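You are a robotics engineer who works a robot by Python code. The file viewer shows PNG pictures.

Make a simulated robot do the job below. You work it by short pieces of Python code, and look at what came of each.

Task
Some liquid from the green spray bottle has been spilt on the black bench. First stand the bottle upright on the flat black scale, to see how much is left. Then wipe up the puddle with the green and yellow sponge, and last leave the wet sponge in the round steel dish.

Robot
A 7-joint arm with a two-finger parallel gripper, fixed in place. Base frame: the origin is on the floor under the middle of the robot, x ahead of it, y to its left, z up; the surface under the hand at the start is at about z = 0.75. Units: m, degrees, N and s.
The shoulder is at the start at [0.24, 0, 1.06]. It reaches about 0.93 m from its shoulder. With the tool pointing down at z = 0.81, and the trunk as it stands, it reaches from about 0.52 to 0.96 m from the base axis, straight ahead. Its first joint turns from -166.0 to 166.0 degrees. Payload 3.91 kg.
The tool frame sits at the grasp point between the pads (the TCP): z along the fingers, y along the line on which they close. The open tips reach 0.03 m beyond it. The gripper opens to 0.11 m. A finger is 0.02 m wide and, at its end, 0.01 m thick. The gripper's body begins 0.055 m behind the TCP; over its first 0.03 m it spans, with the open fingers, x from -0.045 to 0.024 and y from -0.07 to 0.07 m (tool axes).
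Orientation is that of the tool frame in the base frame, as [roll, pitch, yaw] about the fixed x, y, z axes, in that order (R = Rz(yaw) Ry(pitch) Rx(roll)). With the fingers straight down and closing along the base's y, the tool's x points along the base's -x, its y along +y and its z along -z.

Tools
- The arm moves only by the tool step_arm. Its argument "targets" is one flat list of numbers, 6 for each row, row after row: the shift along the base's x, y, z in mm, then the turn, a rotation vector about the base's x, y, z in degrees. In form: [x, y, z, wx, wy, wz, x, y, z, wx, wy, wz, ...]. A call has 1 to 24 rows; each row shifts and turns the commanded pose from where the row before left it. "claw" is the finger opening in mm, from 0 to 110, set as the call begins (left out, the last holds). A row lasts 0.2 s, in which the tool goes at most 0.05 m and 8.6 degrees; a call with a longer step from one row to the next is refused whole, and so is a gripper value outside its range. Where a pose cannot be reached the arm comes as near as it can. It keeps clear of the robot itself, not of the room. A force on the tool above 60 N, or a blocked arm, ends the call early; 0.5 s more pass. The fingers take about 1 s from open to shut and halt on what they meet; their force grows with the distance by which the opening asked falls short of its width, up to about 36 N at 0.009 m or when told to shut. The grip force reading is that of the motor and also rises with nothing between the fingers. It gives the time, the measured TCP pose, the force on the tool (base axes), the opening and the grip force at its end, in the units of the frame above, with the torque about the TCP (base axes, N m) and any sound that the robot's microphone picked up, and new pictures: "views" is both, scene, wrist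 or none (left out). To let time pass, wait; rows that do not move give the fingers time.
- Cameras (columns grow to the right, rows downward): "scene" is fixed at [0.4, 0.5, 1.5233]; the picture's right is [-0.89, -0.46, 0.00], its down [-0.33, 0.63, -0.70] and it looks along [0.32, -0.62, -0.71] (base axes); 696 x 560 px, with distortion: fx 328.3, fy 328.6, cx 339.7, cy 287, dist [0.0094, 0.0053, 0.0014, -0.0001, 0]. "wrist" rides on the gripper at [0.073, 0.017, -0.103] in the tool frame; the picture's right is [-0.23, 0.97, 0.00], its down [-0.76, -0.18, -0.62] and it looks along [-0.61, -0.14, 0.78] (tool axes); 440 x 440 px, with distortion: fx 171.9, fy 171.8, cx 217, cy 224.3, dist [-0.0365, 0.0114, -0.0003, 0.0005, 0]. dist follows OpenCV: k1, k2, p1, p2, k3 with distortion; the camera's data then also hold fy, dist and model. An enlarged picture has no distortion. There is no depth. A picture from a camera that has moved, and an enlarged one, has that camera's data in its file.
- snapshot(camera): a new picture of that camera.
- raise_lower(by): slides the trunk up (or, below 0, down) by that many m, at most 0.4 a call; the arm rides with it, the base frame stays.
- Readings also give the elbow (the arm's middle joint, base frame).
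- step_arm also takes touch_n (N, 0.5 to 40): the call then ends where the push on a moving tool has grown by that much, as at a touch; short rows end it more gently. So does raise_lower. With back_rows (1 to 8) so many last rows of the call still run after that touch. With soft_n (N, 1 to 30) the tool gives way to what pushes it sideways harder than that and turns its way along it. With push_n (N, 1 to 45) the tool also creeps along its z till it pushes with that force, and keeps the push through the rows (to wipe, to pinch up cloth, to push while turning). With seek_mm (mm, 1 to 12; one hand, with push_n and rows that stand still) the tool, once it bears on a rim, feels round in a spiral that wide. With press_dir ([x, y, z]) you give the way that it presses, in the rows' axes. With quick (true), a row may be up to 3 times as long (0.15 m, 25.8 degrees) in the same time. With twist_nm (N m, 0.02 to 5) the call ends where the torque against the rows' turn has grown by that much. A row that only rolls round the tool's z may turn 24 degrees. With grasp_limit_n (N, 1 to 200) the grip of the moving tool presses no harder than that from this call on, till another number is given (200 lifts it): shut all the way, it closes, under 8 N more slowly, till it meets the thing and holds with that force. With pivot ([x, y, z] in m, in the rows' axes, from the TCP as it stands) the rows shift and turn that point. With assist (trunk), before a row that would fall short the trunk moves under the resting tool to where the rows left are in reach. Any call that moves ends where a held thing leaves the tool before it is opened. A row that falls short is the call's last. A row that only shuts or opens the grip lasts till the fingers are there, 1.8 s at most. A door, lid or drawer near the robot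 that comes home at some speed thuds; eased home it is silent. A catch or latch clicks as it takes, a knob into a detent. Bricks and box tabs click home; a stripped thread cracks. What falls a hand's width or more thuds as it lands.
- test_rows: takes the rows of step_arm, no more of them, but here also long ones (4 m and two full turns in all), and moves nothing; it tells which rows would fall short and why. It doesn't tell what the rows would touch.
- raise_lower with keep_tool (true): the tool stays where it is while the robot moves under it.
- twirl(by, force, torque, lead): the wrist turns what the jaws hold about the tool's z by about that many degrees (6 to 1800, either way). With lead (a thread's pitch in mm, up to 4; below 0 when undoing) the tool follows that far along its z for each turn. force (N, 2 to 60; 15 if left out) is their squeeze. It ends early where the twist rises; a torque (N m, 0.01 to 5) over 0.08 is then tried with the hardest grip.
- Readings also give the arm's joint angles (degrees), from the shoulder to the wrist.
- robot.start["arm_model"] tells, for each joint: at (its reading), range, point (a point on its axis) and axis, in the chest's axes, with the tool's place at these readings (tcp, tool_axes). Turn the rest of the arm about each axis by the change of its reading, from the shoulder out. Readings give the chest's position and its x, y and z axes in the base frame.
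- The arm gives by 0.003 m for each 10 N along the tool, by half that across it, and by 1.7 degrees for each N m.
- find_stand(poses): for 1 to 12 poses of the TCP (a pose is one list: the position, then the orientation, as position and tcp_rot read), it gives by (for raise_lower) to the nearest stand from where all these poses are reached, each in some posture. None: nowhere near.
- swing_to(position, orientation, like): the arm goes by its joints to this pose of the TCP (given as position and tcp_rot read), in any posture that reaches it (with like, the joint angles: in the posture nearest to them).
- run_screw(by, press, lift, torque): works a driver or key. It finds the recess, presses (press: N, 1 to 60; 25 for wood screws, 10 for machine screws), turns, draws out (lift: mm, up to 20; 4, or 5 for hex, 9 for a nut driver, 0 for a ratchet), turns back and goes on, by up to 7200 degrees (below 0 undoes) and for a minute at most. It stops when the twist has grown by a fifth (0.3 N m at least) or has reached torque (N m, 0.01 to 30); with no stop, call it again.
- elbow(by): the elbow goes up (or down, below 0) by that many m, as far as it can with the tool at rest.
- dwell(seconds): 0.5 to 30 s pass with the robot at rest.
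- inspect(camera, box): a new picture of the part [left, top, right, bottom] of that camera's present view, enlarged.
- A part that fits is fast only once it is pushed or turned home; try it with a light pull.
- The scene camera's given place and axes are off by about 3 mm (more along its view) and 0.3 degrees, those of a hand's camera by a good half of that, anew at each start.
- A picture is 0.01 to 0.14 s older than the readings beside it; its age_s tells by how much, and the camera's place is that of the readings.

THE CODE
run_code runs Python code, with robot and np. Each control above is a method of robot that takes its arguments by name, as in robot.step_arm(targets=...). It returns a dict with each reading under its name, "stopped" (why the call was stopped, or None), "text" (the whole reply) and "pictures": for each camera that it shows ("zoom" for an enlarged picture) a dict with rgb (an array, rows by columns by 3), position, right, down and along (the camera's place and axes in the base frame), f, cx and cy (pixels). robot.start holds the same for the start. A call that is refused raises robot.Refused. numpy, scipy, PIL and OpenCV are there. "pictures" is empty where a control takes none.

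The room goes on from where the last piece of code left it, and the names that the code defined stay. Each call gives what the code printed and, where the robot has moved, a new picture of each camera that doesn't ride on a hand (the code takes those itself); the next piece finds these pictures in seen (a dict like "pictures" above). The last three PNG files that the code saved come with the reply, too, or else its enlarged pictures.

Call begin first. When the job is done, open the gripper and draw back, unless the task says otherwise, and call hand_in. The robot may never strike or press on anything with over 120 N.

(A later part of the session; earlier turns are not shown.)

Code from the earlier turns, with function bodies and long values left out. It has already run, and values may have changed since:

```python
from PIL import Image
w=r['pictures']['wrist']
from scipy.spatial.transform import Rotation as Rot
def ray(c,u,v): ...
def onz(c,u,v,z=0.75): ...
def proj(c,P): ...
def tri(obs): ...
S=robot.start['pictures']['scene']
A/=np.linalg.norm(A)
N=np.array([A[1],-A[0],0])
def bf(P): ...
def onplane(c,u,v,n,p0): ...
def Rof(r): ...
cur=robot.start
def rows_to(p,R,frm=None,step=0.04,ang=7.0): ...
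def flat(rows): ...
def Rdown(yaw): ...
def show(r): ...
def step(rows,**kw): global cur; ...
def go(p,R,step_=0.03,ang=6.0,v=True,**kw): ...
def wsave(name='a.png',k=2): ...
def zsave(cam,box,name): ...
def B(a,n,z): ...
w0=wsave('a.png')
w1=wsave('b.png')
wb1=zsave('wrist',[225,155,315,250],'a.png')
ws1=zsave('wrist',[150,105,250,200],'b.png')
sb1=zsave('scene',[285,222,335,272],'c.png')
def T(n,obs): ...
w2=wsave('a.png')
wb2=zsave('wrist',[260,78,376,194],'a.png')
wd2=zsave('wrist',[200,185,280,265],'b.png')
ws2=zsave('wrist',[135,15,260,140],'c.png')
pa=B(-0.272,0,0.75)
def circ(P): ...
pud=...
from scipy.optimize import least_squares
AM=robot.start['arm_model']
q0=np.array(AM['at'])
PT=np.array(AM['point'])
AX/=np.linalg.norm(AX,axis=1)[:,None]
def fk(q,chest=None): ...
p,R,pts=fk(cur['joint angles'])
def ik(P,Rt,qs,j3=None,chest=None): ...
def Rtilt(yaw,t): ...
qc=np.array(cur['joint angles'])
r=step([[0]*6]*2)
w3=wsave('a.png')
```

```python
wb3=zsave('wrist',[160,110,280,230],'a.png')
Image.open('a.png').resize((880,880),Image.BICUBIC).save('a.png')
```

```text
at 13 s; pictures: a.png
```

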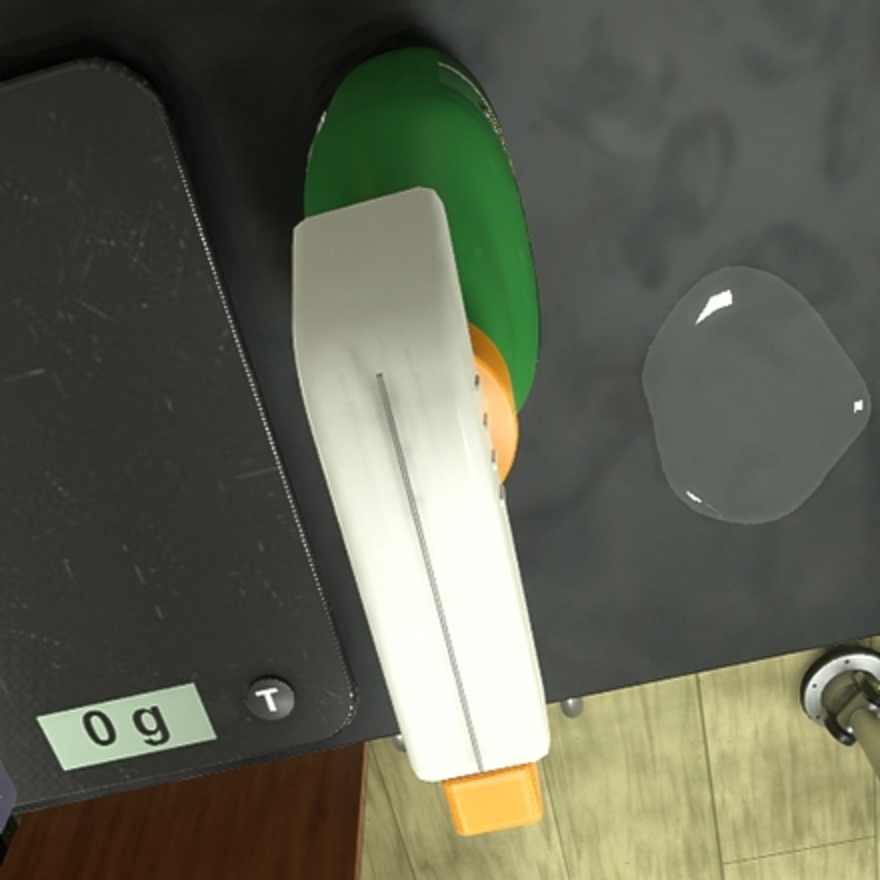

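```python
s1=T('seam front',[(wb1,269,275),(wb2,366,131),(wb3,240,385)])
s2=T('seam back',[(wb1,268,400),(wb2,300,396),(wb3,190,187)])
T('Tb',[(w1,591/2,232/2),(w0,745/2,328/2),(wb3,135,349)])
T('puddle tip',[(ws1,248,241),(ws2,257,260),(wb3,435,201)])
for uv in [(420,46),(420,60)]: print(bf(onplane(wb3,uv[0]/2,uv[1]/2,A,B(-0.275,0,0.75))))
for uv in [(305,200),(540,310)]: print(bf(onz(wb3,uv[0]/2,uv[1]/2,.85)))
print(bf(onz(wb3,518/2,430/2,.92)))
for uv in [(415,775),(550,755),(295,375),(470,345)]: print(bf(onz(wb3,uv[0]/2,uv[1]/2,.967)))
```

```text
seam front [ 0.7948 -0.0954  0.9792] [-0.2767  0.1348  0.9792] [0.0001 0.0008 0.0008]
seam back [ 0.8408 -0.1418  0.9764] [-0.2757  0.2002  0.9764] [0.0003 0.0008 0.0006]
Tb [0.7918 0.0358 0.7716] [-0.1878  0.0382  0.7716] [0.0009 0.0012 0.0008]
puddle tip [ 0.6726 -0.1483  0.7483] [-0.4014  0.0883  0.7483] [0.0008 0.0006 0.0005]
[-0.275   0.1884  0.4668]
[-0.275   0.1872  0.5092]
[-0.2547  0.2017  0.85  ]
[-0.3009  0.1677  0.85  ]
[-0.2917  0.1673  0.92  ]
[-0.2632  0.1272  0.967 ]
[-0.2875  0.1262  0.967 ]
[-0.2622  0.1995  0.967 ]
[-0.2876  0.1981  0.967 ]
at 13 s; pictures: none, as the robot has not moved
```

```python
print('collar top',bf(onplane(wb2,370/2,550/2,A,B(-0.293,0,0.75))),bf(onplane(wb2,325/2,540/2,A,B(-0.293,0,0.75))))
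yaw=np.degrees(np.arctan2(N[1],N[0]));print(yaw)
Rb=Rdown(-45.6)
r=go(B(-0.276,0.181,1.01),Rb,claw=60,step_=0.015)
r=go(B(-0.276,0.181,0.970),Rb,step_=0.01,touch_n=5)
r=step([[0]*6]*3);show(r)
w4=wsave('a.png')
z=zsave('scene',[270,190,360,305],'b.png')
```

```text
collar top [-0.293   0.1744  0.9339] [-0.293   0.1773  0.9167]
-46.09289461258842
{'time_s': 14.5, 'position': [0.8265, -0.1291, 1.0075], 'tcp_rot': [179.9, 0.3, -45.3], 'wrist_force': [0.0, 0.4, -0.2], 'moment': [-0.03, -0.01, 0.01], 'opening': 0.0604, 'gripper_force': 0.0, 'joint angles': [-25.4, 107.2, 89.4, 73.1, 73.6, 95.7, -3.2], 'elbow': [0.565, 0.1159, 1.1705], 'stopped': None}
  bench tcp [-0.2772  0.1811  1.0075] elbow [-0.2957 -0.1768  1.1705]
{'time_s': 16.5, 'position': [0.8277, -0.1264, 0.9694], 'tcp_rot': [-179.9, -0.1, -45.9], 'wrist_force': [-0.4, -0.6, 0.2], 'moment': [0.01, 0.03, 0.0], 'opening': 0.0604, 'gripper_force': 0.0, 'joint angles': [-26.6, 104.5, 91.1, 75.9, 75.8, 92.3, -3.5], 'elbow': [0.5672, 0.127, 1.1489], 'stopped': None}
  bench tcp [-0.2744  0.18    0.9694] elbow [-0.2864 -0.1832  1.1489]
{'time_s': 17.2, 'position': [0.8276, -0.1264, 0.9693], 'tcp_rot': [-179.9, -0.1, -45.9], 'wrist_force': [0.6, 0.3, -0.1], 'moment': [0.01, 0.02, -0.01], 'opening': 0.0604, 'gripper_force': 0.1, 'joint angles': [-26.6, 104.5, 91.1, 75.9, 75.8, 92.3, -3.5], 'elbow': [0.5672, 0.127, 1.1489], 'stopped': None}
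  bench tcp [-0.2745  0.1799  0.9693] elbow [-0.2864 -0.1832  1.1489]
at 17 s; pictures: scene, a.png, b.png
```

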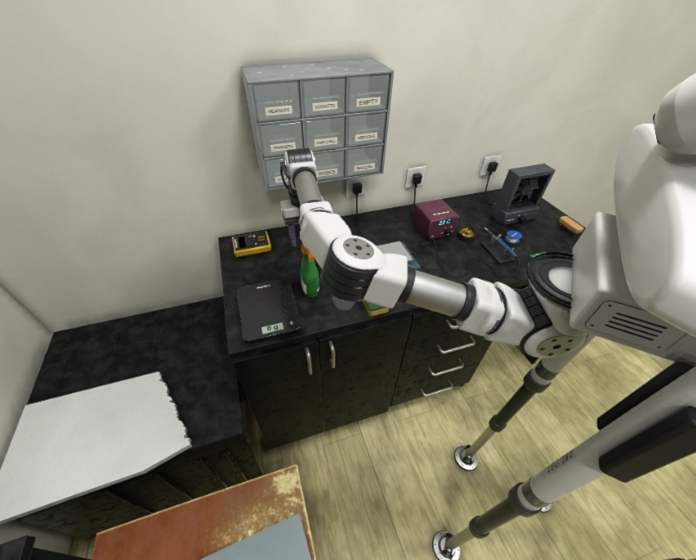

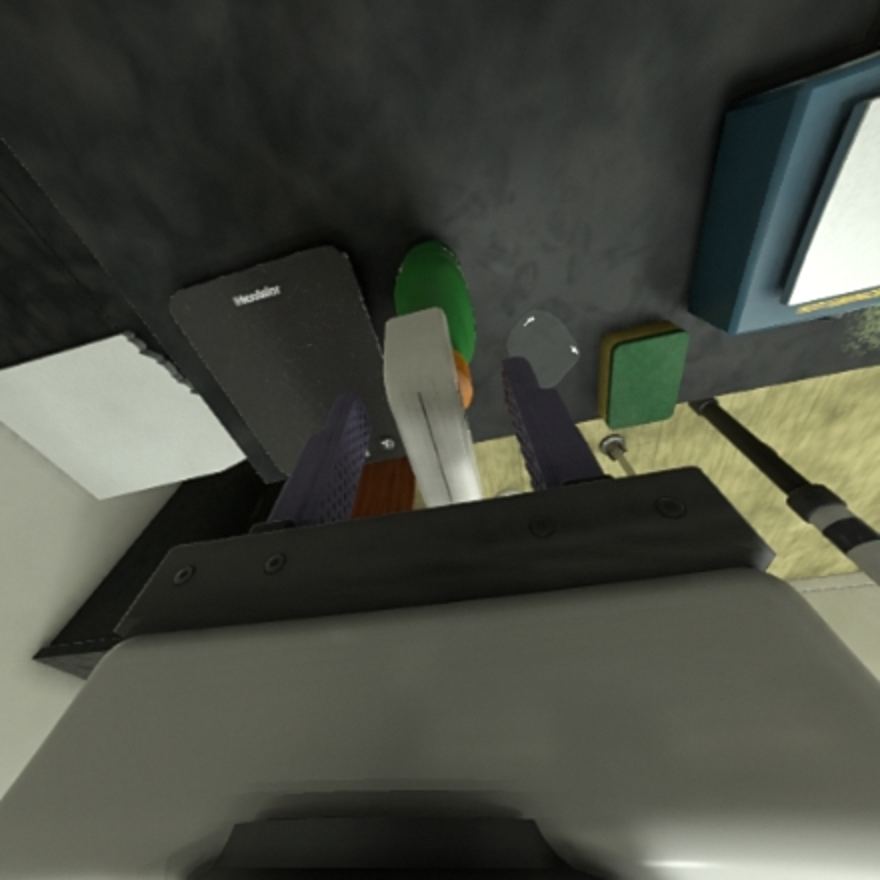

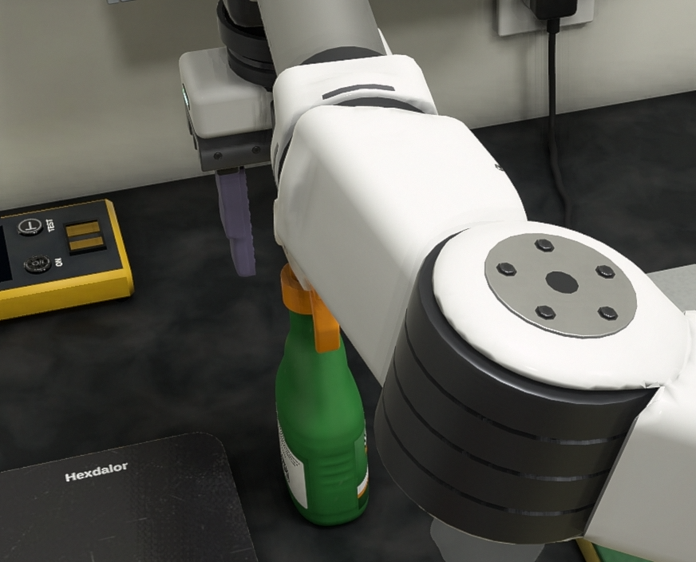

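```python
def rel(da=0,dn=0,dz=0,n=1,w=(0,0,0)):
    d=(A*da+N*dn+np.array([0,0,dz]))/n
    return [list(d)+list(np.array(w)/n)]*n
r=step(rel(-1.3,0.7,0)+[[0]*6]*2,claw=36);show(r)
r=step([[0]*6]*6,claw=0,grasp_limit_n=30);show(r)
zgrasp=r['position'][2]
r=step(rel(dz=15,n=3)+[[0]*6]*3);show(r)
w5=wsave('a.png')
z=zsave('scene',[270,190,360,305],'b.png')
```

```text
{'time_s': 17.9, 'position': [0.828, -0.1286, 0.9693], 'tcp_rot': [-179.9, -0.1, -45.9], 'wrist_force': [0.9, 0.3, -0.7], 'moment': [-0.01, -0.01, 0.01], 'opening': 0.0364, 'gripper_force': 0.0, 'joint angles': [-26.4, 104.5, 91.1, 76.0, 75.8, 92.3, -3.8], 'elbow': [0.5668, 0.1252, 1.153], 'stopped': None}
  bench tcp [-0.2757  0.1818  0.9693] elbow [-0.2879 -0.1822  1.153 ]
{'time_s': 19.7, 'position': [0.8281, -0.1286, 0.9694], 'tcp_rot': [-179.9, -0.1, -45.9], 'wrist_force': [0.5, -0.1, -0.3], 'moment': [0.03, -0.03, 0.0], 'opening': 0.0237, 'gripper_force': 29.1, 'joint angles': [-26.4, 104.5, 91.1, 75.9, 75.8, 92.3, -3.7], 'elbow': [0.5668, 0.1252, 1.153], 'stopped': None}
  bench tcp [-0.2757  0.1819  0.9694] elbow [-0.2879 -0.1822  1.153 ]
{'time_s': 21.0, 'position': [0.8277, -0.1286, 0.9822], 'tcp_rot': [-179.9, -0.2, -45.9], 'wrist_force': [-0.1, -0.6, -4.9], 'moment': [-0.06, -0.03, -0.01], 'opening': 0.0237, 'gripper_force': 29.8, 'joint angles': [-26.1, 105.5, 90.5, 74.8, 75.1, 93.4, -3.2], 'elbow': [0.5674, 0.1201, 1.1548], 'stopped': None}
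  bench tcp [-0.276   0.1816  0.9822] elbow [-0.291  -0.1781  1.1548]
at 21 s; pictures: scene, a.png, b.png
```

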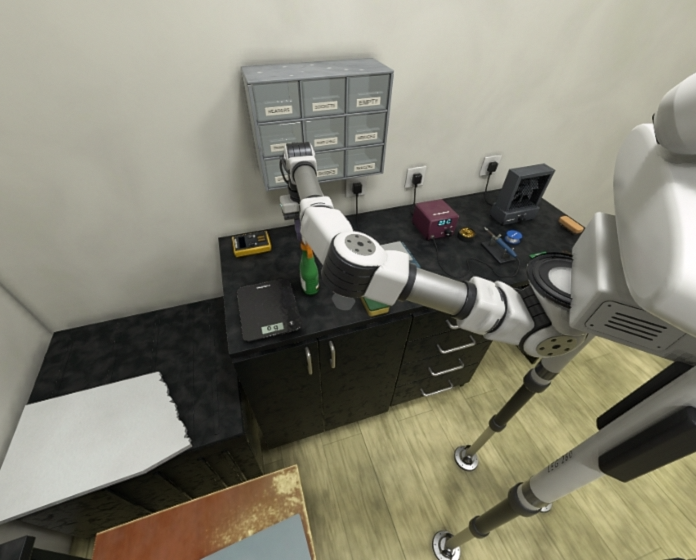

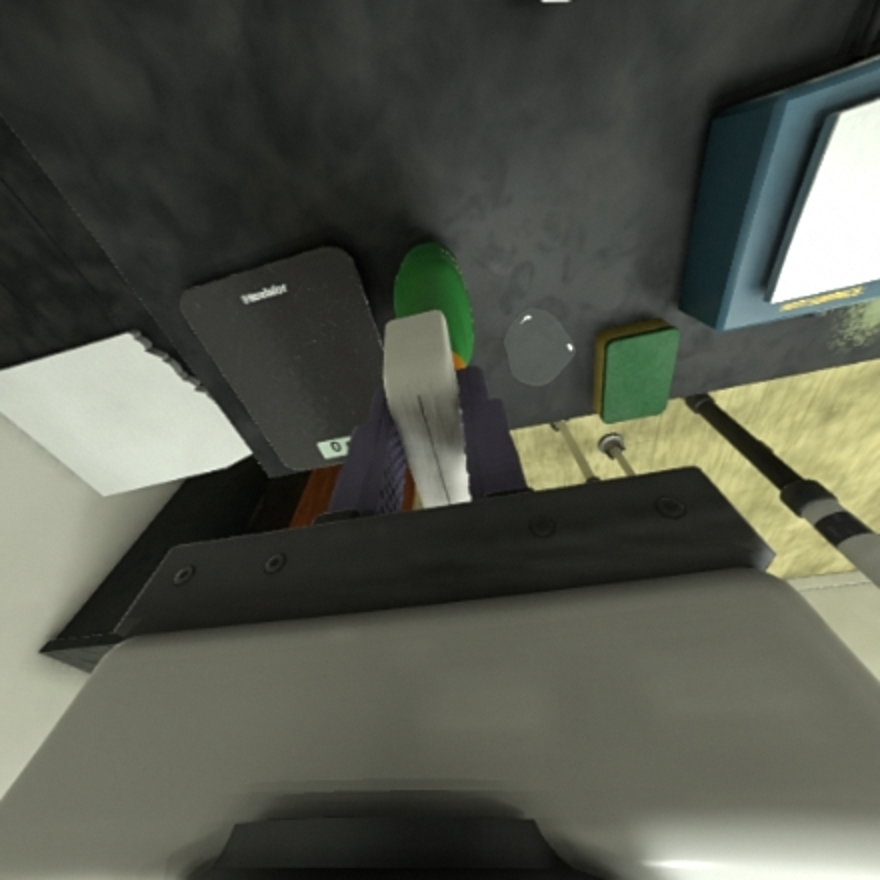

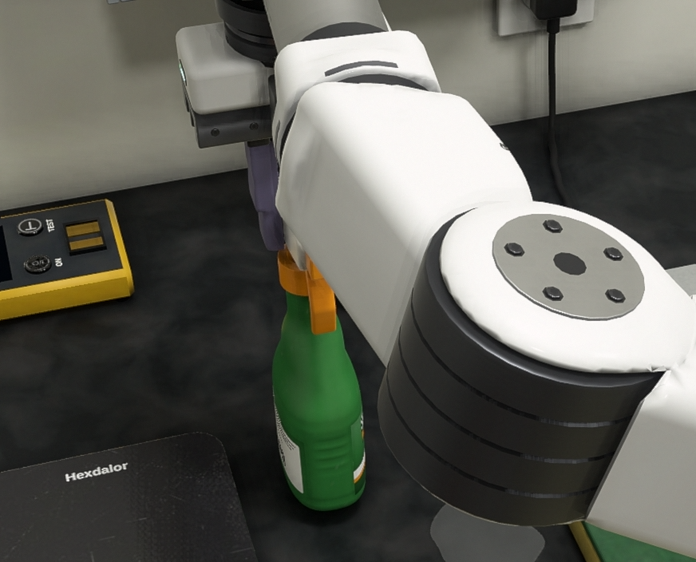

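```python
r=step(rel(dz=40,n=4));show(r)
rows=rel(da=148,dn=-42,n=12)
print(robot.test_rows(targets=flat(rows))['text'])
r=step(rows+[[0]*6]*2);show(r)
w6=wsave('a.png')
z=zsave('scene',[215,215,335,350],'b.png')
```

```text
{'time_s': 22.4, 'position': [0.8283, -0.1293, 1.0228], 'tcp_rot': [-179.9, -0.2, -45.9], 'wrist_force': [0.9, -0.3, -5.6], 'moment': [-0.03, -0.03, 0.01], 'opening': 0.0237, 'gripper_force': 29.4, 'joint angles': [-25.3, 108.2, 88.6, 72.3, 73.1, 96.6, -2.2], 'elbow': [0.5648, 0.1137, 1.1737], 'stopped': None}
  bench tcp [-0.276   0.1825  1.0228] elbow [-0.2973 -0.1753  1.1737]
every row is in reach
{'time_s': 25.3, 'position': [0.9042, 0.0027, 1.0251], 'tcp_rot': [-179.9, -0.2, -45.9], 'wrist_force': [1.0, 0.1, -4.4], 'moment': [-0.01, 0.0, 0.0], 'opening': 0.0237, 'gripper_force': 29.3, 'joint angles': [-25.5, 106.2, 91.3, 48.7, 76.9, 99.4, 21.9], 'elbow': [0.5668, 0.1132, 1.1648], 'stopped': None}
  bench tcp [-0.1298  0.14    1.0251] elbow [-0.2962 -0.1736  1.1648]
at 25 s; pictures: scene, a.png, b.png
```

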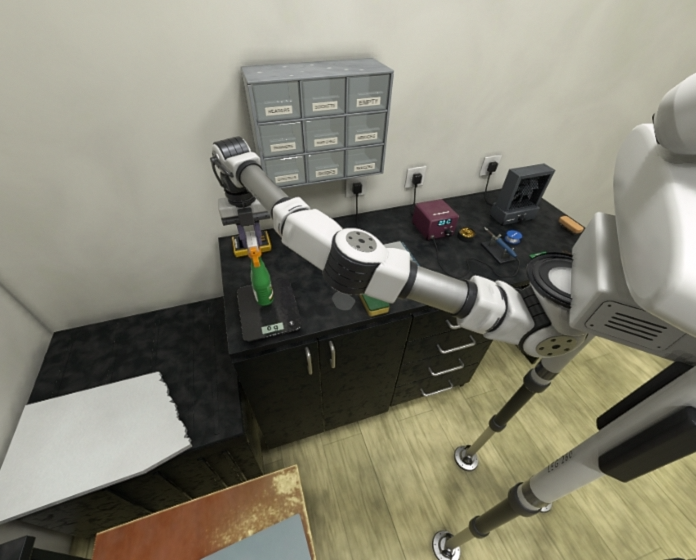

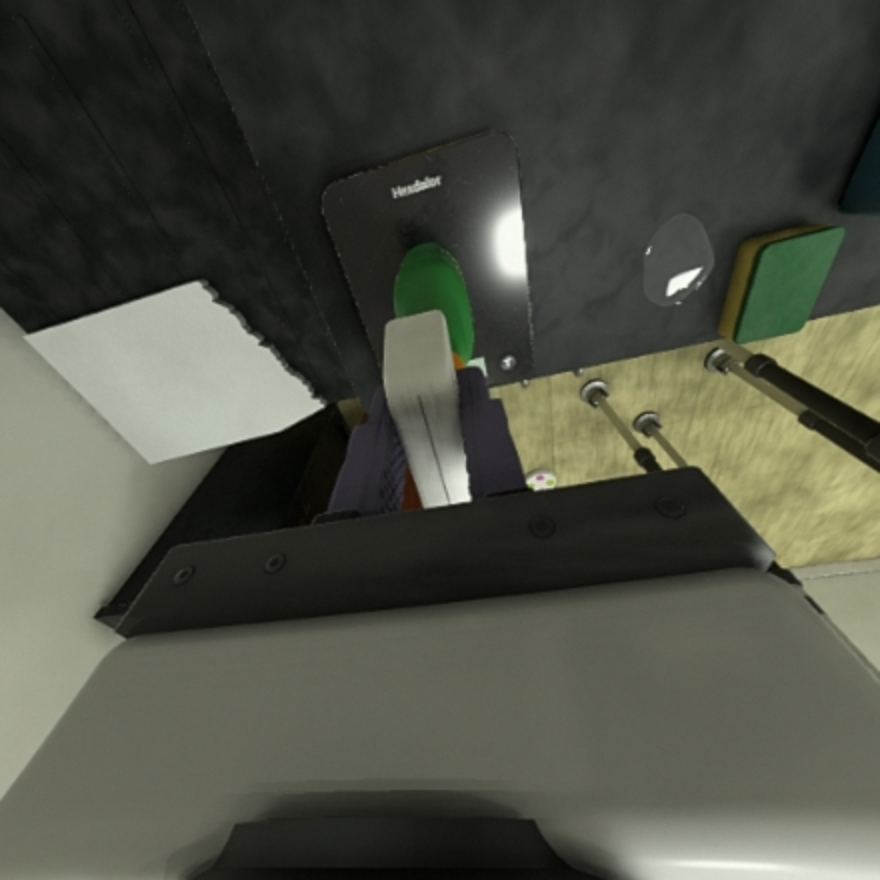

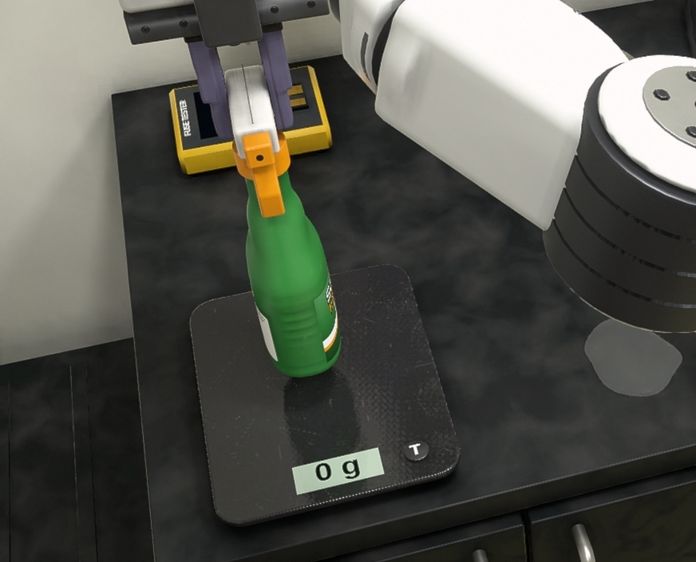

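```python
r=step(rel(da=1.5,dn=-2,dz=-25,n=4)+[[0]*6]*2);show(r)
r=step(rel(dz=-22,n=22),touch_n=3.5);show(r);print(r['text'])
r=robot.dwell(seconds=0.6);cur=r;show(r)
z=zsave('scene',[215,215,335,350],'b.png')
```

```text
{'time_s': 26.6, 'position': [0.9053, 0.0066, 0.9982], 'tcp_rot': [-179.9, -0.2, -45.9], 'wrist_force': [0.6, 0.6, -5.2], 'moment': [0.0, -0.05, -0.01], 'opening': 0.0237, 'gripper_force': 30.1, 'joint angles': [-27.1, 104.4, 91.9, 51.8, 77.6, 97.1, 20.6], 'elbow': [0.5696, 0.1276, 1.1498], 'stopped': None}
  bench tcp [-0.1263  0.138   0.9982] elbow [-0.2842 -0.182   1.1498]
{'time_s': 29.9, 'position': [0.9062, 0.0075, 0.9877], 'tcp_rot': [-179.9, -0.1, -45.9], 'wrist_force': [-0.4, 0.1, -5.2], 'moment': [-0.02, 0.0, 0.02], 'opening': 0.0237, 'gripper_force': 29.4, 'joint angles': [-27.2, 103.6, 92.3, 52.0, 77.9, 96.4, 20.7], 'elbow': [0.5673, 0.1289, 1.1436], 'stopped': "stopped in row 14: the force on the tool changed by as much as was asked; the commanded pose now lies on the row's line, as far along as the tool got"}
  bench tcp [-0.125   0.138   0.9877] elbow [-0.285  -0.1845  1.1436]
time_s: 29.9
position: [0.9062, 0.0075, 0.9877]
tcp_rot: [-179.9, -0.1, -45.9]
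wrist_force: [-0.4, 0.1, -5.2]
moment: [-0.02, 0.0, 0.02]
opening: 0.0237
gripper_force: 29.4
joint angles: [-27.2, 103.6, 92.3, 52.0, 77.9, 96.4, 20.7]
elbow: [0.5673, 0.1289, 1.1436]
joints allow a turn about the tool's z of: [150.0, -190.0]
trunk travel left (down, up): [-0.576, 0.106]
chest position: [0.1404, 0.0014, 1.0615]
chest axes: [[1.0, 0.0, -0.0004], [0.0, 1.0, 0.0], [0.0004, 0.0, 1.0]]
stopped in row 14: the force on the tool changed by as much as was asked; the commanded pose now lies on the row's line, as far along as the tool got
{'time_s': 30.5, 'position': [0.9062, 0.0077, 0.9877], 'tcp_rot': [-179.9, -0.1, -45.9], 'wrist_force': [-0.2, -0.6, -4.4], 'moment': [-0.03, -0.01, 0.0], 'opening': 0.0237, 'gripper_force': 29.4, 'joint angles': [-27.2, 103.6, 92.2, 52.0, 77.9, 96.4, 20.7], 'elbow': [0.5657, 0.1292, 1.1462], 'stopped': None}
  bench tcp [-0.1249  0.1378  0.9877] elbow [-0.2859 -0.1859  1.1462]
at 31 s; pictures: scene, b.png
```

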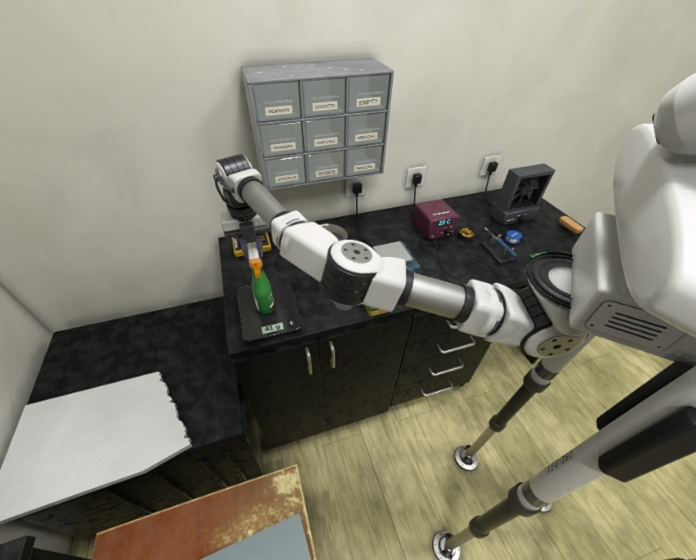

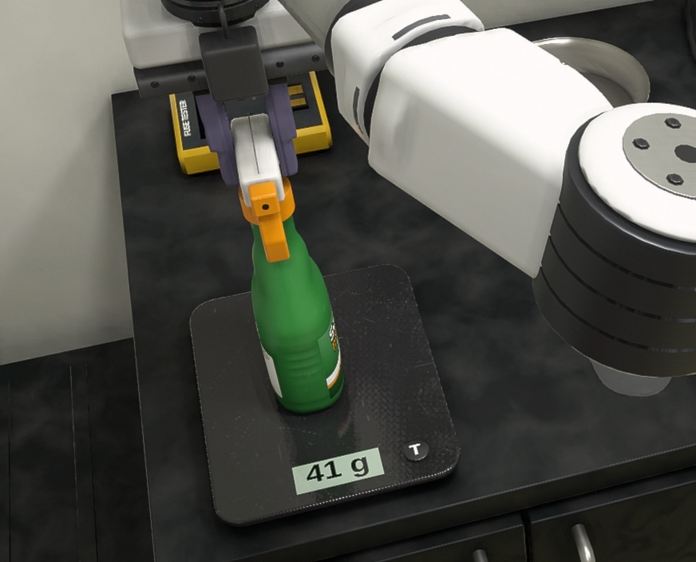

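```python
r=step(rel(dz=-1.5,n=2)+[[0]*6]*3);show(r)
if r['wrist_force'][2]<-2.0:
    r=step(rel(dz=-0.8,n=1)+[[0]*6]*3);show(r)
r=step([[0]*6]*3,claw=30);show(r)
r=step([[0]*6]*3,claw=70);show(r)
r=step(rel(dz=80,n=6));show(r)
r=robot.dwell(seconds=1.5);cur=r
z=zsave('scene',[215,215,335,350],'b.png')
```

```text
{'time_s': 31.6, 'position': [0.906, 0.0082, 0.9885], 'tcp_rot': [-179.7, -0.1, -46.0], 'wrist_force': [1.4, 0.5, 0.7], 'moment': [0.08, -0.1, 0.01], 'opening': 0.0237, 'gripper_force': 29.8, 'joint angles': [-27.5, 103.7, 92.2, 52.6, 78.0, 96.2, 20.4], 'elbow': [0.5699, 0.1306, 1.1457], 'stopped': None}
  bench tcp [-0.1247  0.1373  0.9885] elbow [-0.2819 -0.1839  1.1457]
{'time_s': 33.2, 'position': [0.9062, 0.0082, 0.9885], 'tcp_rot': [-179.7, -0.1, -46.0], 'wrist_force': [-0.2, 0.2, 0.7], 'moment': [-0.02, 0.02, 0.02], 'opening': 0.0299, 'gripper_force': 0.0, 'joint angles': [-27.4, 103.6, 92.3, 52.4, 78.0, 96.3, 20.5], 'elbow': [0.5699, 0.1306, 1.1457], 'stopped': None}
  bench tcp [-0.1245  0.1375  0.9885] elbow [-0.2819 -0.1839  1.1457]
{'time_s': 34.6, 'position': [0.9062, 0.0081, 0.9884], 'tcp_rot': [-179.7, -0.1, -46.0], 'wrist_force': [0.3, 1.2, -0.6], 'moment': [0.0, 0.02, 0.01], 'opening': 0.0697, 'gripper_force': 0.1, 'joint angles': [-27.3, 103.6, 92.3, 52.4, 78.0, 96.3, 20.5], 'elbow': [0.5699, 0.1306, 1.1457], 'stopped': None}
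  bench tcp [-0.1246  0.1375  0.9884] elbow [-0.2819 -0.1839  1.1457]
{'time_s': 36.2, 'position': [0.9041, 0.0073, 1.0669], 'tcp_rot': [-179.7, -0.1, -46.1], 'wrist_force': [0.4, -0.2, -0.2], 'moment': [-0.02, -0.01, 0.01], 'opening': 0.0697, 'gripper_force': 0.1, 'joint angles': [-23.2, 109.3, 90.6, 42.9, 76.4, 103.3, 24.7], 'elbow': [0.5672, 0.0997, 1.1768], 'stopped': None}
  bench tcp [-0.1267  0.1366  1.0669] elbow [-0.3053 -0.1636  1.1768]
at 38 s; pictures: scene, b.png
```

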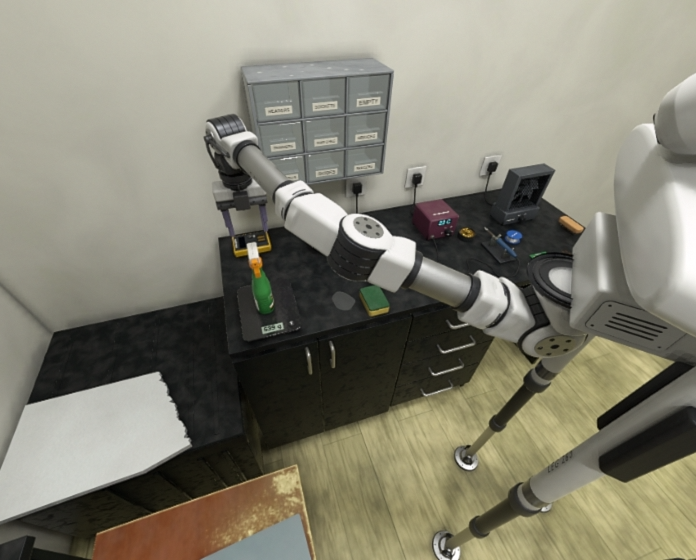

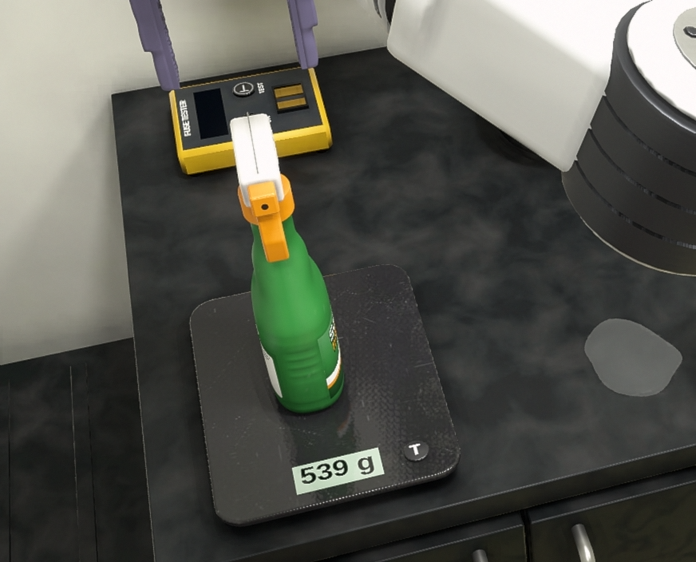

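```python
r=go(B(-0.40,0.08,1.06),Rdown(-46))
r=go(B(-0.44,0.07,1.04),Rdown(224),ang=8)
r=go(B(-0.46,0.08,1.02),Rdown(134),ang=8)
qc=np.array(cur['joint angles'])
for t in (-25,-35):
  for nm,P in dict(sp=B(-0.453,0.05,0.785),pud=B(-0.365,0.09,0.785),pud2=B(-0.32,0.14,0.785),dishh=B(-0.39,0.39,0.84),dish=B(-0.39,0.39,0.79)).items():
    for j3 in (90,65):
        q=ik(P,Rtilt(134,t),qc,j3);pts=fk(q)[2]
        print(t,nm,np.round(q),'elb',bf(pts[3]),'wr',bf(pts[5]))
```

```text
{'time_s': 40.2, 'position': [0.669, -0.1395, 1.06], 'tcp_rot': [179.8, -0.2, -45.9], 'wrist_force': [-0.5, -0.7, -0.4], 'moment': [0.03, 0.03, -0.02], 'opening': 0.0697, 'gripper_force': 0.1, 'joint angles': [-39.5, 112.5, 75.9, 105.0, 64.5, 96.6, -24.0], 'elbow': [0.5159, 0.1817, 1.2079], 'stopped': None}
  bench tcp [-0.3979  0.0794  1.06  ] elbow [-0.2854 -0.2582  1.2079]
{'time_s': 43.0, 'position': [0.6322, -0.1635, 1.0404], 'tcp_rot': [-179.8, -0.1, -136.2], 'wrist_force': [0.6, 0.1, -0.5], 'moment': [0.02, 0.03, 0.02], 'opening': 0.0697, 'gripper_force': 0.1, 'joint angles': [-36.5, 106.1, 72.3, 111.6, 68.2, 99.5, 56.6], 'elbow': [0.5347, 0.1758, 1.1739], 'stopped': None}
  bench tcp [-0.441   0.0711  1.0404] elbow [-0.276  -0.2409  1.1739]
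{'time_s': 45.9, 'position': [0.6252, -0.1822, 1.0194], 'tcp_rot': [179.9, 0.0, 134.0], 'wrist_force': [-0.1, 0.1, 0.4], 'moment': [0.0, 0.0, -0.02], 'opening': 0.0697, 'gripper_force': 0.1, 'joint angles': [-33.8, 104.3, 74.0, 113.1, 70.5, 98.6, 143.3], 'elbow': [0.5468, 0.1647, 1.1602], 'stopped': None}
  bench tcp [-0.459   0.0798  1.0194] elbow [-0.2749 -0.2245  1.1602]
-25 sp [-57.  44.  90. 136. 135.  98. 161.] elb [-0.3578 -0.3424  0.8027] wr [-0.453  -0.0367  0.9708]
-25 sp [-44.  14.  65. 136. 156. 115. 187.] elb [-0.509  -0.287   0.7158] wr [-0.453  -0.0367  0.9708]
-25 pud [-54.  63.  90. 121. 121.  80. 162.] elb [-0.2858 -0.3426  0.9011] wr [-0.365   0.0033  0.9708]
-25 pud [-45.  32.  65. 121. 140. 104. 183.] elb [-0.4041 -0.2916  0.7652] wr [-0.365   0.0033  0.9708]
-25 pud2 [-47.  71.  90. 108. 114.  71. 165.] elb [-0.2668 -0.3035  0.946 ] wr [-0.32    0.0533  0.9708]
-25 pud2 [-40.  44.  65. 108. 133.  95. 181.] elb [-0.3524 -0.2699  0.8119] wr [-0.32    0.0533  0.9708]
-25 dishh [ -3.  86.  90.  59.  98.  64. 169.] elb [-0.3613 -0.057   1.0393] wr [-0.39    0.3033  1.0258]
-25 dishh [  0.  73.  65.  59. 121.  76. 173.] elb [-0.3806 -0.0541  0.9712] wr [-0.39    0.3033  1.0258]
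-25 dish [ -2.  82.  90.  57. 102.  61. 169.] elb [-0.3669 -0.0561  1.0089] wr [-0.39    0.3033  0.9758]
-25 dish [  1.  69.  65.  57. 124.  73. 175.] elb [-0.389  -0.0571  0.9455] wr [-0.39    0.3033  0.9758]
-35 sp [-73.   7.  90. 139. 157. 105. 194.] elb [-0.5529 -0.3106  0.7046] wr [-0.453  -0.0675  0.953 ]
-35 sp [-51.   0.  65. 139. 161. 108. 201.] elb [-0.5891 -0.2896  0.7019] wr [-0.453  -0.0676  0.9529]
-35 pud [-61.  54.  90. 125. 128.  76. 168.] elb [-0.3218 -0.3711  0.8482] wr [-0.365  -0.0276  0.9529]
-35 pud [-51.  24.  65. 125. 143.  97. 190.] elb [-0.4492 -0.3058  0.7377] wr [-0.365  -0.0276  0.9529]
-35 pud2 [-53.  65.  90. 112. 121.  65. 168.] elb [-0.2813 -0.3346  0.9097] wr [-0.32    0.0224  0.9529]
-35 pud2 [-45.  37.  65. 112. 136.  88. 186.] elb [-0.3804 -0.2911  0.783 ] wr [-0.32    0.0224  0.9529]
-35 dishh [ -9.  84.  90.  69. 105.  54. 162.] elb [-0.3363 -0.0849  1.0247] wr [-0.39    0.2724  1.0079]
-35 dishh [ -5.  68.  65.  69. 126.  69. 170.] elb [-0.3639 -0.0822  0.9417] wr [-0.39    0.2724  1.0079]
-35 dish [ -8.  79.  90.  67. 110.  52. 163.] elb [-0.343  -0.0846  0.9918] wr [-0.39    0.2724  0.9579]
-35 dish [ -5.  64.  65.  67. 129.  65. 172.] elb [-0.3745 -0.0864  0.9152] wr [-0.39    0.2724  0.9579]
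at 46 s; pictures: scene
```

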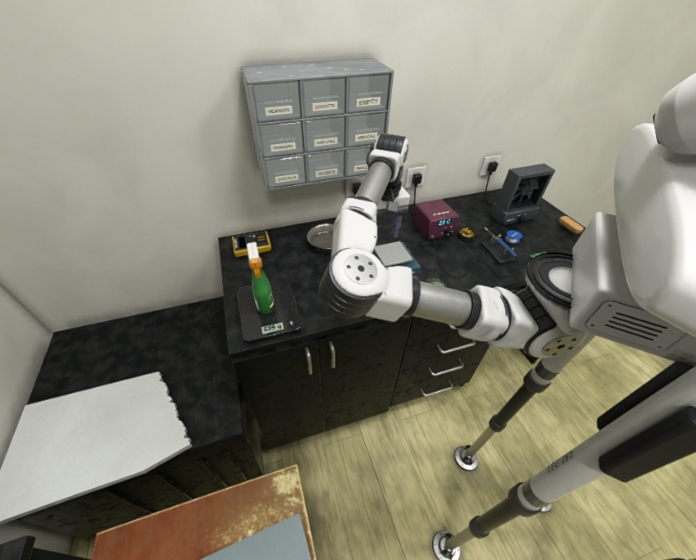

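```python
P=B(-0.45,0.20,1.10);Rt=Rtilt(134,-28)
print(robot.test_rows(targets=flat(rows_to(P,Rt,step=0.03,ang=6)))['text'])
r=go(P,Rt,claw=110)
w7=wsave('a.png')
```

```text
every row is in reach
{'time_s': 47.3, 'position': [0.7178, -0.2622, 1.1011], 'tcp_rot': [-179.8, 28.0, 134.3], 'wrist_force': [0.2, -0.3, 0.6], 'moment': [0.05, 0.01, 0.0], 'opening': 0.1101, 'gripper_force': 0.0, 'joint angles': [-28.7, 104.4, 68.2, 103.0, 85.5, 83.5, 147.2], 'elbow': [0.56, 0.1359, 1.1649], 'stopped': None}
  bench tcp [-0.4478  0.2016  1.1011] elbow [-0.2854 -0.1946  1.1649]
at 47 s; pictures: scene, a.png
```

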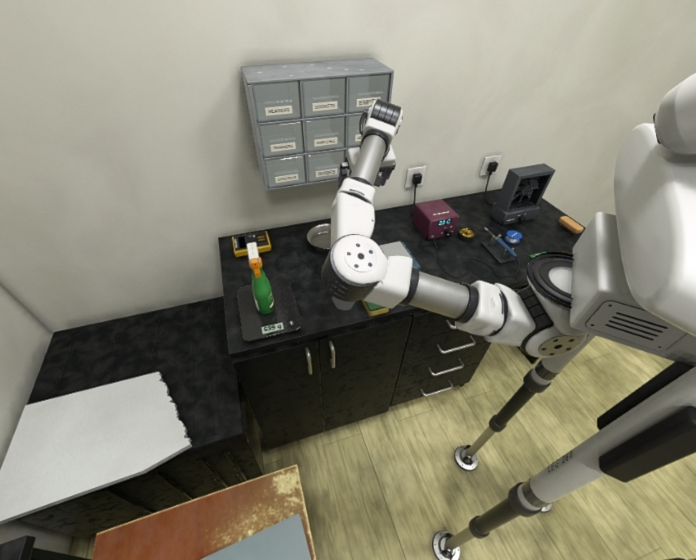

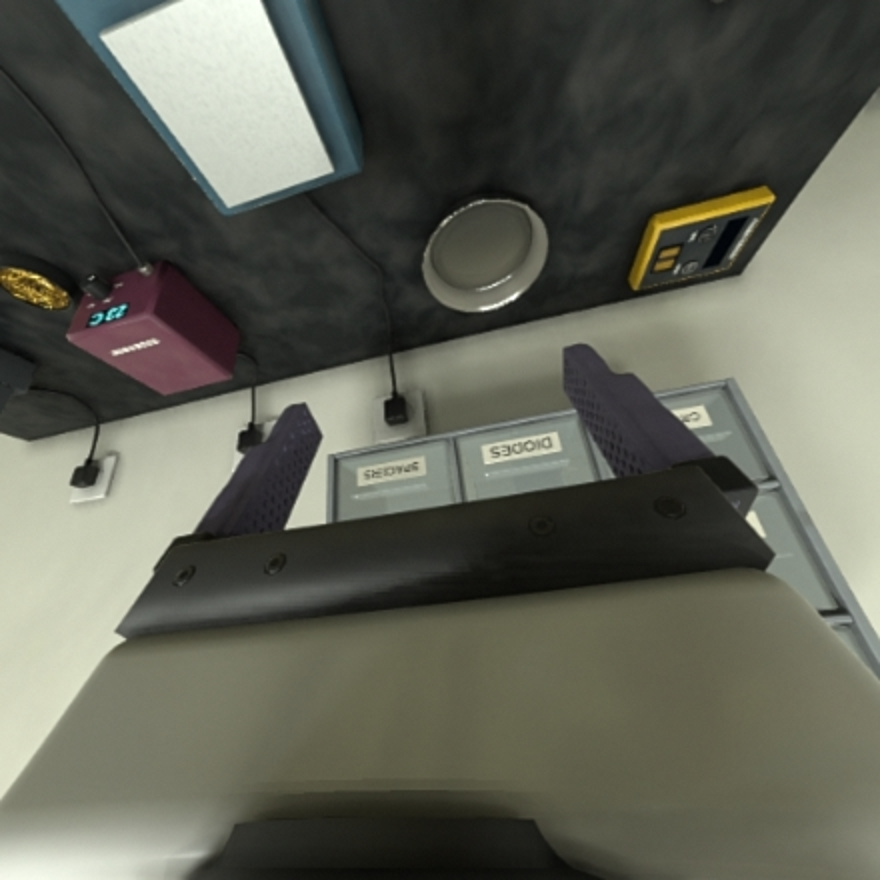

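```python
T('cab L',[(w7,733/2,378/2),(S,268,190)])
T('cab R',[(w7,328/2,455/2),(S,383,173)])
for h in [.775,.785,.795]:
    print(h,circ([bf(onz(w7,u/2,v/2,h)) for u,v in [(422,268),(445,218),(495,198),(535,210),(549,243),(525,292),(477,312),(438,299)]]),circ([bf(onz(wd2,u/2,v/2,h)) for u,v in [(132,465),(230,275),(470,196),(680,262),(758,410),(650,607),(430,682),(220,622)]]))
T('plate',[(w7,334/2,171/2),(w2,346/2,386/2),(w1,361/2,455/2)])
T('plate2',[(w7,228/2,208/2),(w2,258/2,405/2),(w0,384/2,421/2)])
for c,uv in [(w7,(363,150)),(w2,(380,358)),(w2,(332,237)),(w4,(690,308)),(w4,(730,97))]: print(bf(onz(c,uv[0]/2,uv[1]/2,.752)))
```

```text
cab L [ 1.0308 -0.2276  1.0048] [-0.1983  0.3937  1.0048] [0.0001 0.0001]
cab R [ 0.7227 -0.4114  1.049 ] [-0.5477  0.3125  1.049 ] [0.0017 0.0017]
0.775 (array([-0.3874,  0.4038]), np.float64(0.08020985856044927), np.float64(0.0008503085219392383)) (array([-0.3911,  0.4053]), np.float64(0.07896945851457678), np.float64(0.00017685056265765155))
0.785 (array([-0.3886,  0.3956]), np.float64(0.07811779130535124), np.float64(0.0008281304175589841)) (array([-0.391,  0.397]), np.float64(0.07683399452012982), np.float64(0.00017206823267775634))
0.795 (array([-0.3897,  0.3873]), np.float64(0.07602572405025759), np.float64(0.0008059523131787391)) (array([-0.3909,  0.3886]), np.float64(0.0746985305256884), np.float64(0.00016728590269785045))
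plate [ 0.6965 -0.3291  0.8343] [-0.5095  0.2351  0.8343] [0.0015 0.0014 0.0006]
plate2 [ 0.6253 -0.3978  0.8348] [-0.6084  0.2351  0.8348] [0.0003 0.0006 0.0009]
[-0.4944  0.2608  0.752 ]
[-0.4883  0.2477  0.752 ]
[-0.4944  0.1157  0.752 ]
[-0.4992  0.1113  0.752 ]
[-0.4943  0.2524  0.752 ]
at 47 s; pictures: none, as the robot has not moved
```

```python
Rt=Rtilt(133.9,-28)
P1=B(-0.453,0.05,1.0);P2=B(-0.453,0.05,0.87)
rows=rows_to(P1,Rt,step=0.03)+rel(dz=-130,n=5)+rel(dz=-80,n=4)
print(robot.test_rows(targets=flat(rows))['text'])
rows=rows_to(P1,Rt,step=0.04)+rel(dz=-210,n=6)+rel(da=130,dn=60,n=4)+rel(da=-70,dn=100,dz=50,n=3)+rel(dn=180,n=4)+rel(dz=-50,n=2)
print(len(rows),robot.test_rows(targets=flat(rows))['text'])
r=go(P1,Rt)
```

```text
every row is in reach
24 every row is in reach
{'time_s': 49.1, 'position': [0.6051, -0.1594, 1.0012], 'tcp_rot': [-179.8, 28.2, 134.2], 'wrist_force': [0.0, -0.3, 1.3], 'moment': [0.0, 0.02, -0.02], 'opening': 0.1101, 'gripper_force': 0.0, 'joint angles': [-51.9, 94.4, 69.0, 136.4, 89.8, 79.5, 138.7], 'elbow': [0.4857, 0.2599, 1.1024], 'stopped': None}
  bench tcp [-0.4577  0.0494  1.0012] elbow [-0.2529 -0.3355  1.1024]
at 49 s; pictures: scene
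```

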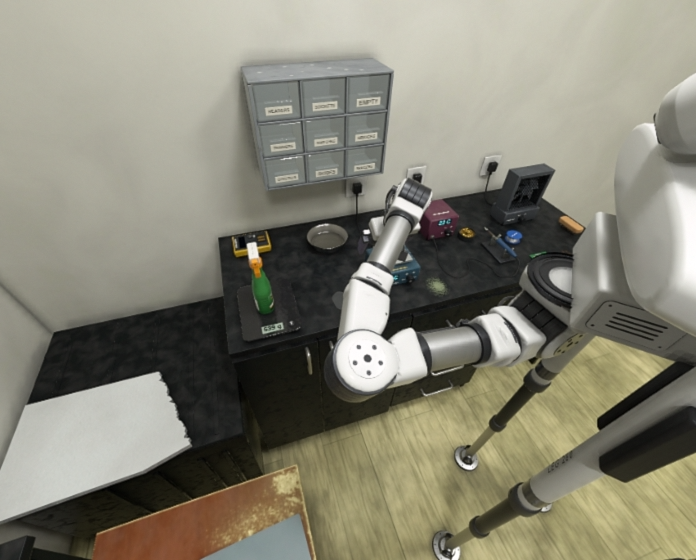

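```python
T('brown',[(w0,672/2,67/2),(w,716/2,231/2),(S,297,465)])
c=T('brown',[(w0,672/2,67/2),(S,297,465)])
for uv in [(97,535),(316,559),(300,515)]: print(onz(S,*uv,c[2]),bf(onz(S,*uv,c[2])))
r=go(B(-0.453,0.05,0.93),Rt)
```

```text
brown [0.5974 0.2435 0.2554] [-0.1838 -0.2462  0.2554] [0.0358 0.0717 0.1039]
brown [0.6228 0.2433 0.3116] [-0.1657 -0.2285  0.3116] [0.0672 0.0672]
[1.1132 0.6763 0.3116] [ 0.4879 -0.2003  0.3116]
[0.5116 0.431  0.3116] [-0.1156 -0.4408  0.3116]
[0.6071 0.3652 0.3116] [-0.0924 -0.3272  0.3116]
{'time_s': 50.1, 'position': [0.606, -0.1554, 0.9268], 'tcp_rot': [179.5, 27.8, 133.3], 'wrist_force': [-0.4, -0.4, 0.3], 'moment': [-0.02, 0.0, -0.01], 'opening': 0.1101, 'gripper_force': 0.0, 'joint angles': [-53.4, 89.9, 80.9, 139.6, 101.5, 75.0, 138.4], 'elbow': [0.4834, 0.2688, 1.0663], 'stopped': None}
  bench tcp [-0.4543  0.0471  0.9268] elbow [-0.2484 -0.3435  1.0663]
at 50 s; pictures: scene
```

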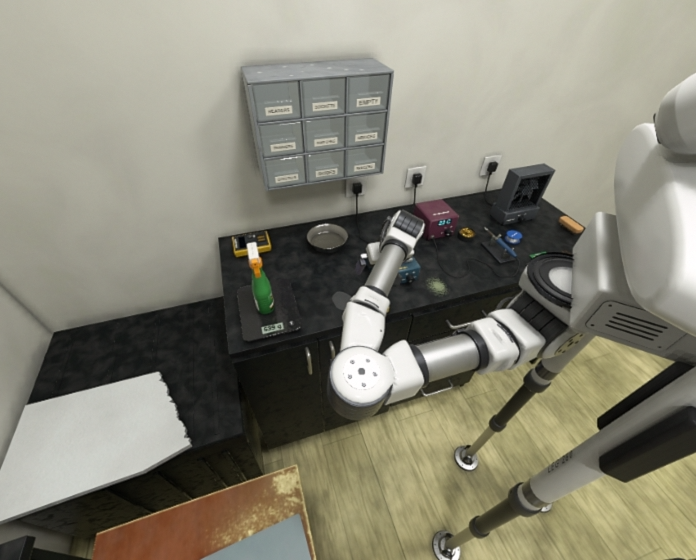

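```python
print(onz(w0,672/2,67/2,0),onz(w,716/2,231/2,0),onz(w3,415/2,510/2,0))
for h in (0.6,0.7,0.75,0.8,0.9): print(onz(S,297,465,h))
print(onz(S,316,559,.7))
w8=wsave('a.png')
```

```text
[0.5919 0.3788 0.    ] [0.5895 0.3871 0.    ] [0.2884 0.9651 0.    ]
[0.6216 0.3113 0.6   ]
[0.5976 0.3317 0.7   ]
[0.5856 0.3419 0.75  ]
[0.5736 0.3521 0.8   ]
[0.5496 0.3726 0.9   ]
[0.4758 0.4531 0.7   ]
at 50 s; pictures: a.png
```

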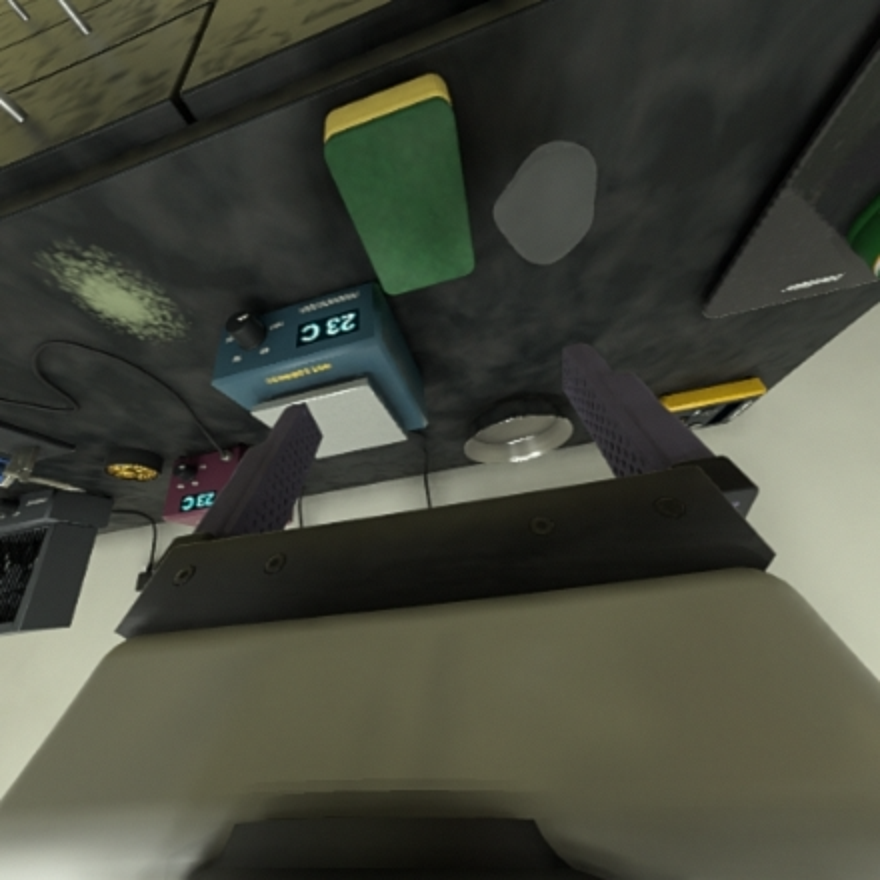

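```python
print([bf(onz(w8,u/2,v/2,.781)) for u,v in [(320,143),(450,92),(476,272),(388,296)]])
print([bf(onz(w8,u/2,v/2,.75)) for u,v in [(323,112),(441,70)]])
r=go(B(-0.453,0.05,0.85),Rt,claw=90,step_=0.02)
r=step([[0]*6]*2);show(r)
w9=wsave('a.png')
```

```text
[array([-0.4867,  0.0123,  0.781 ]), array([-0.4226,  0.0099,  0.781 ]), array([-0.4205,  0.1068,  0.781 ]), array([-0.4849,  0.1078,  0.781 ])]
[array([-0.4862,  0.0124,  0.75  ]), array([-0.4234,  0.0123,  0.75  ])]
{'time_s': 51.3, 'position': [0.6121, -0.1567, 0.8502], 'tcp_rot': [-179.8, 28.0, 134.1], 'wrist_force': [0.9, 0.3, -0.3], 'moment': [-0.02, 0.0, -0.04], 'opening': 0.0899, 'gripper_force': 0.1, 'joint angles': [-53.8, 84.3, 93.6, 138.8, 114.6, 70.3, 138.0], 'elbow': [0.4788, 0.2683, 1.0209], 'stopped': None}
  bench tcp [-0.4508  0.0523  0.8502] elbow [-0.2521 -0.3463  1.0209]
{'time_s': 51.8, 'position': [0.6122, -0.1567, 0.85], 'tcp_rot': [-179.8, 28.0, 134.1], 'wrist_force': [-0.2, -0.1, -0.1], 'moment': [-0.01, -0.02, 0.01], 'opening': 0.0899, 'gripper_force': 0.0, 'joint angles': [-53.8, 84.4, 93.5, 138.8, 114.6, 70.3, 138.0], 'elbow': [0.4788, 0.2683, 1.0209], 'stopped': None}
  bench tcp [-0.4507  0.0524  0.85  ] elbow [-0.2521 -0.3463  1.0209]
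at 52 s; pictures: scene, a.png
```

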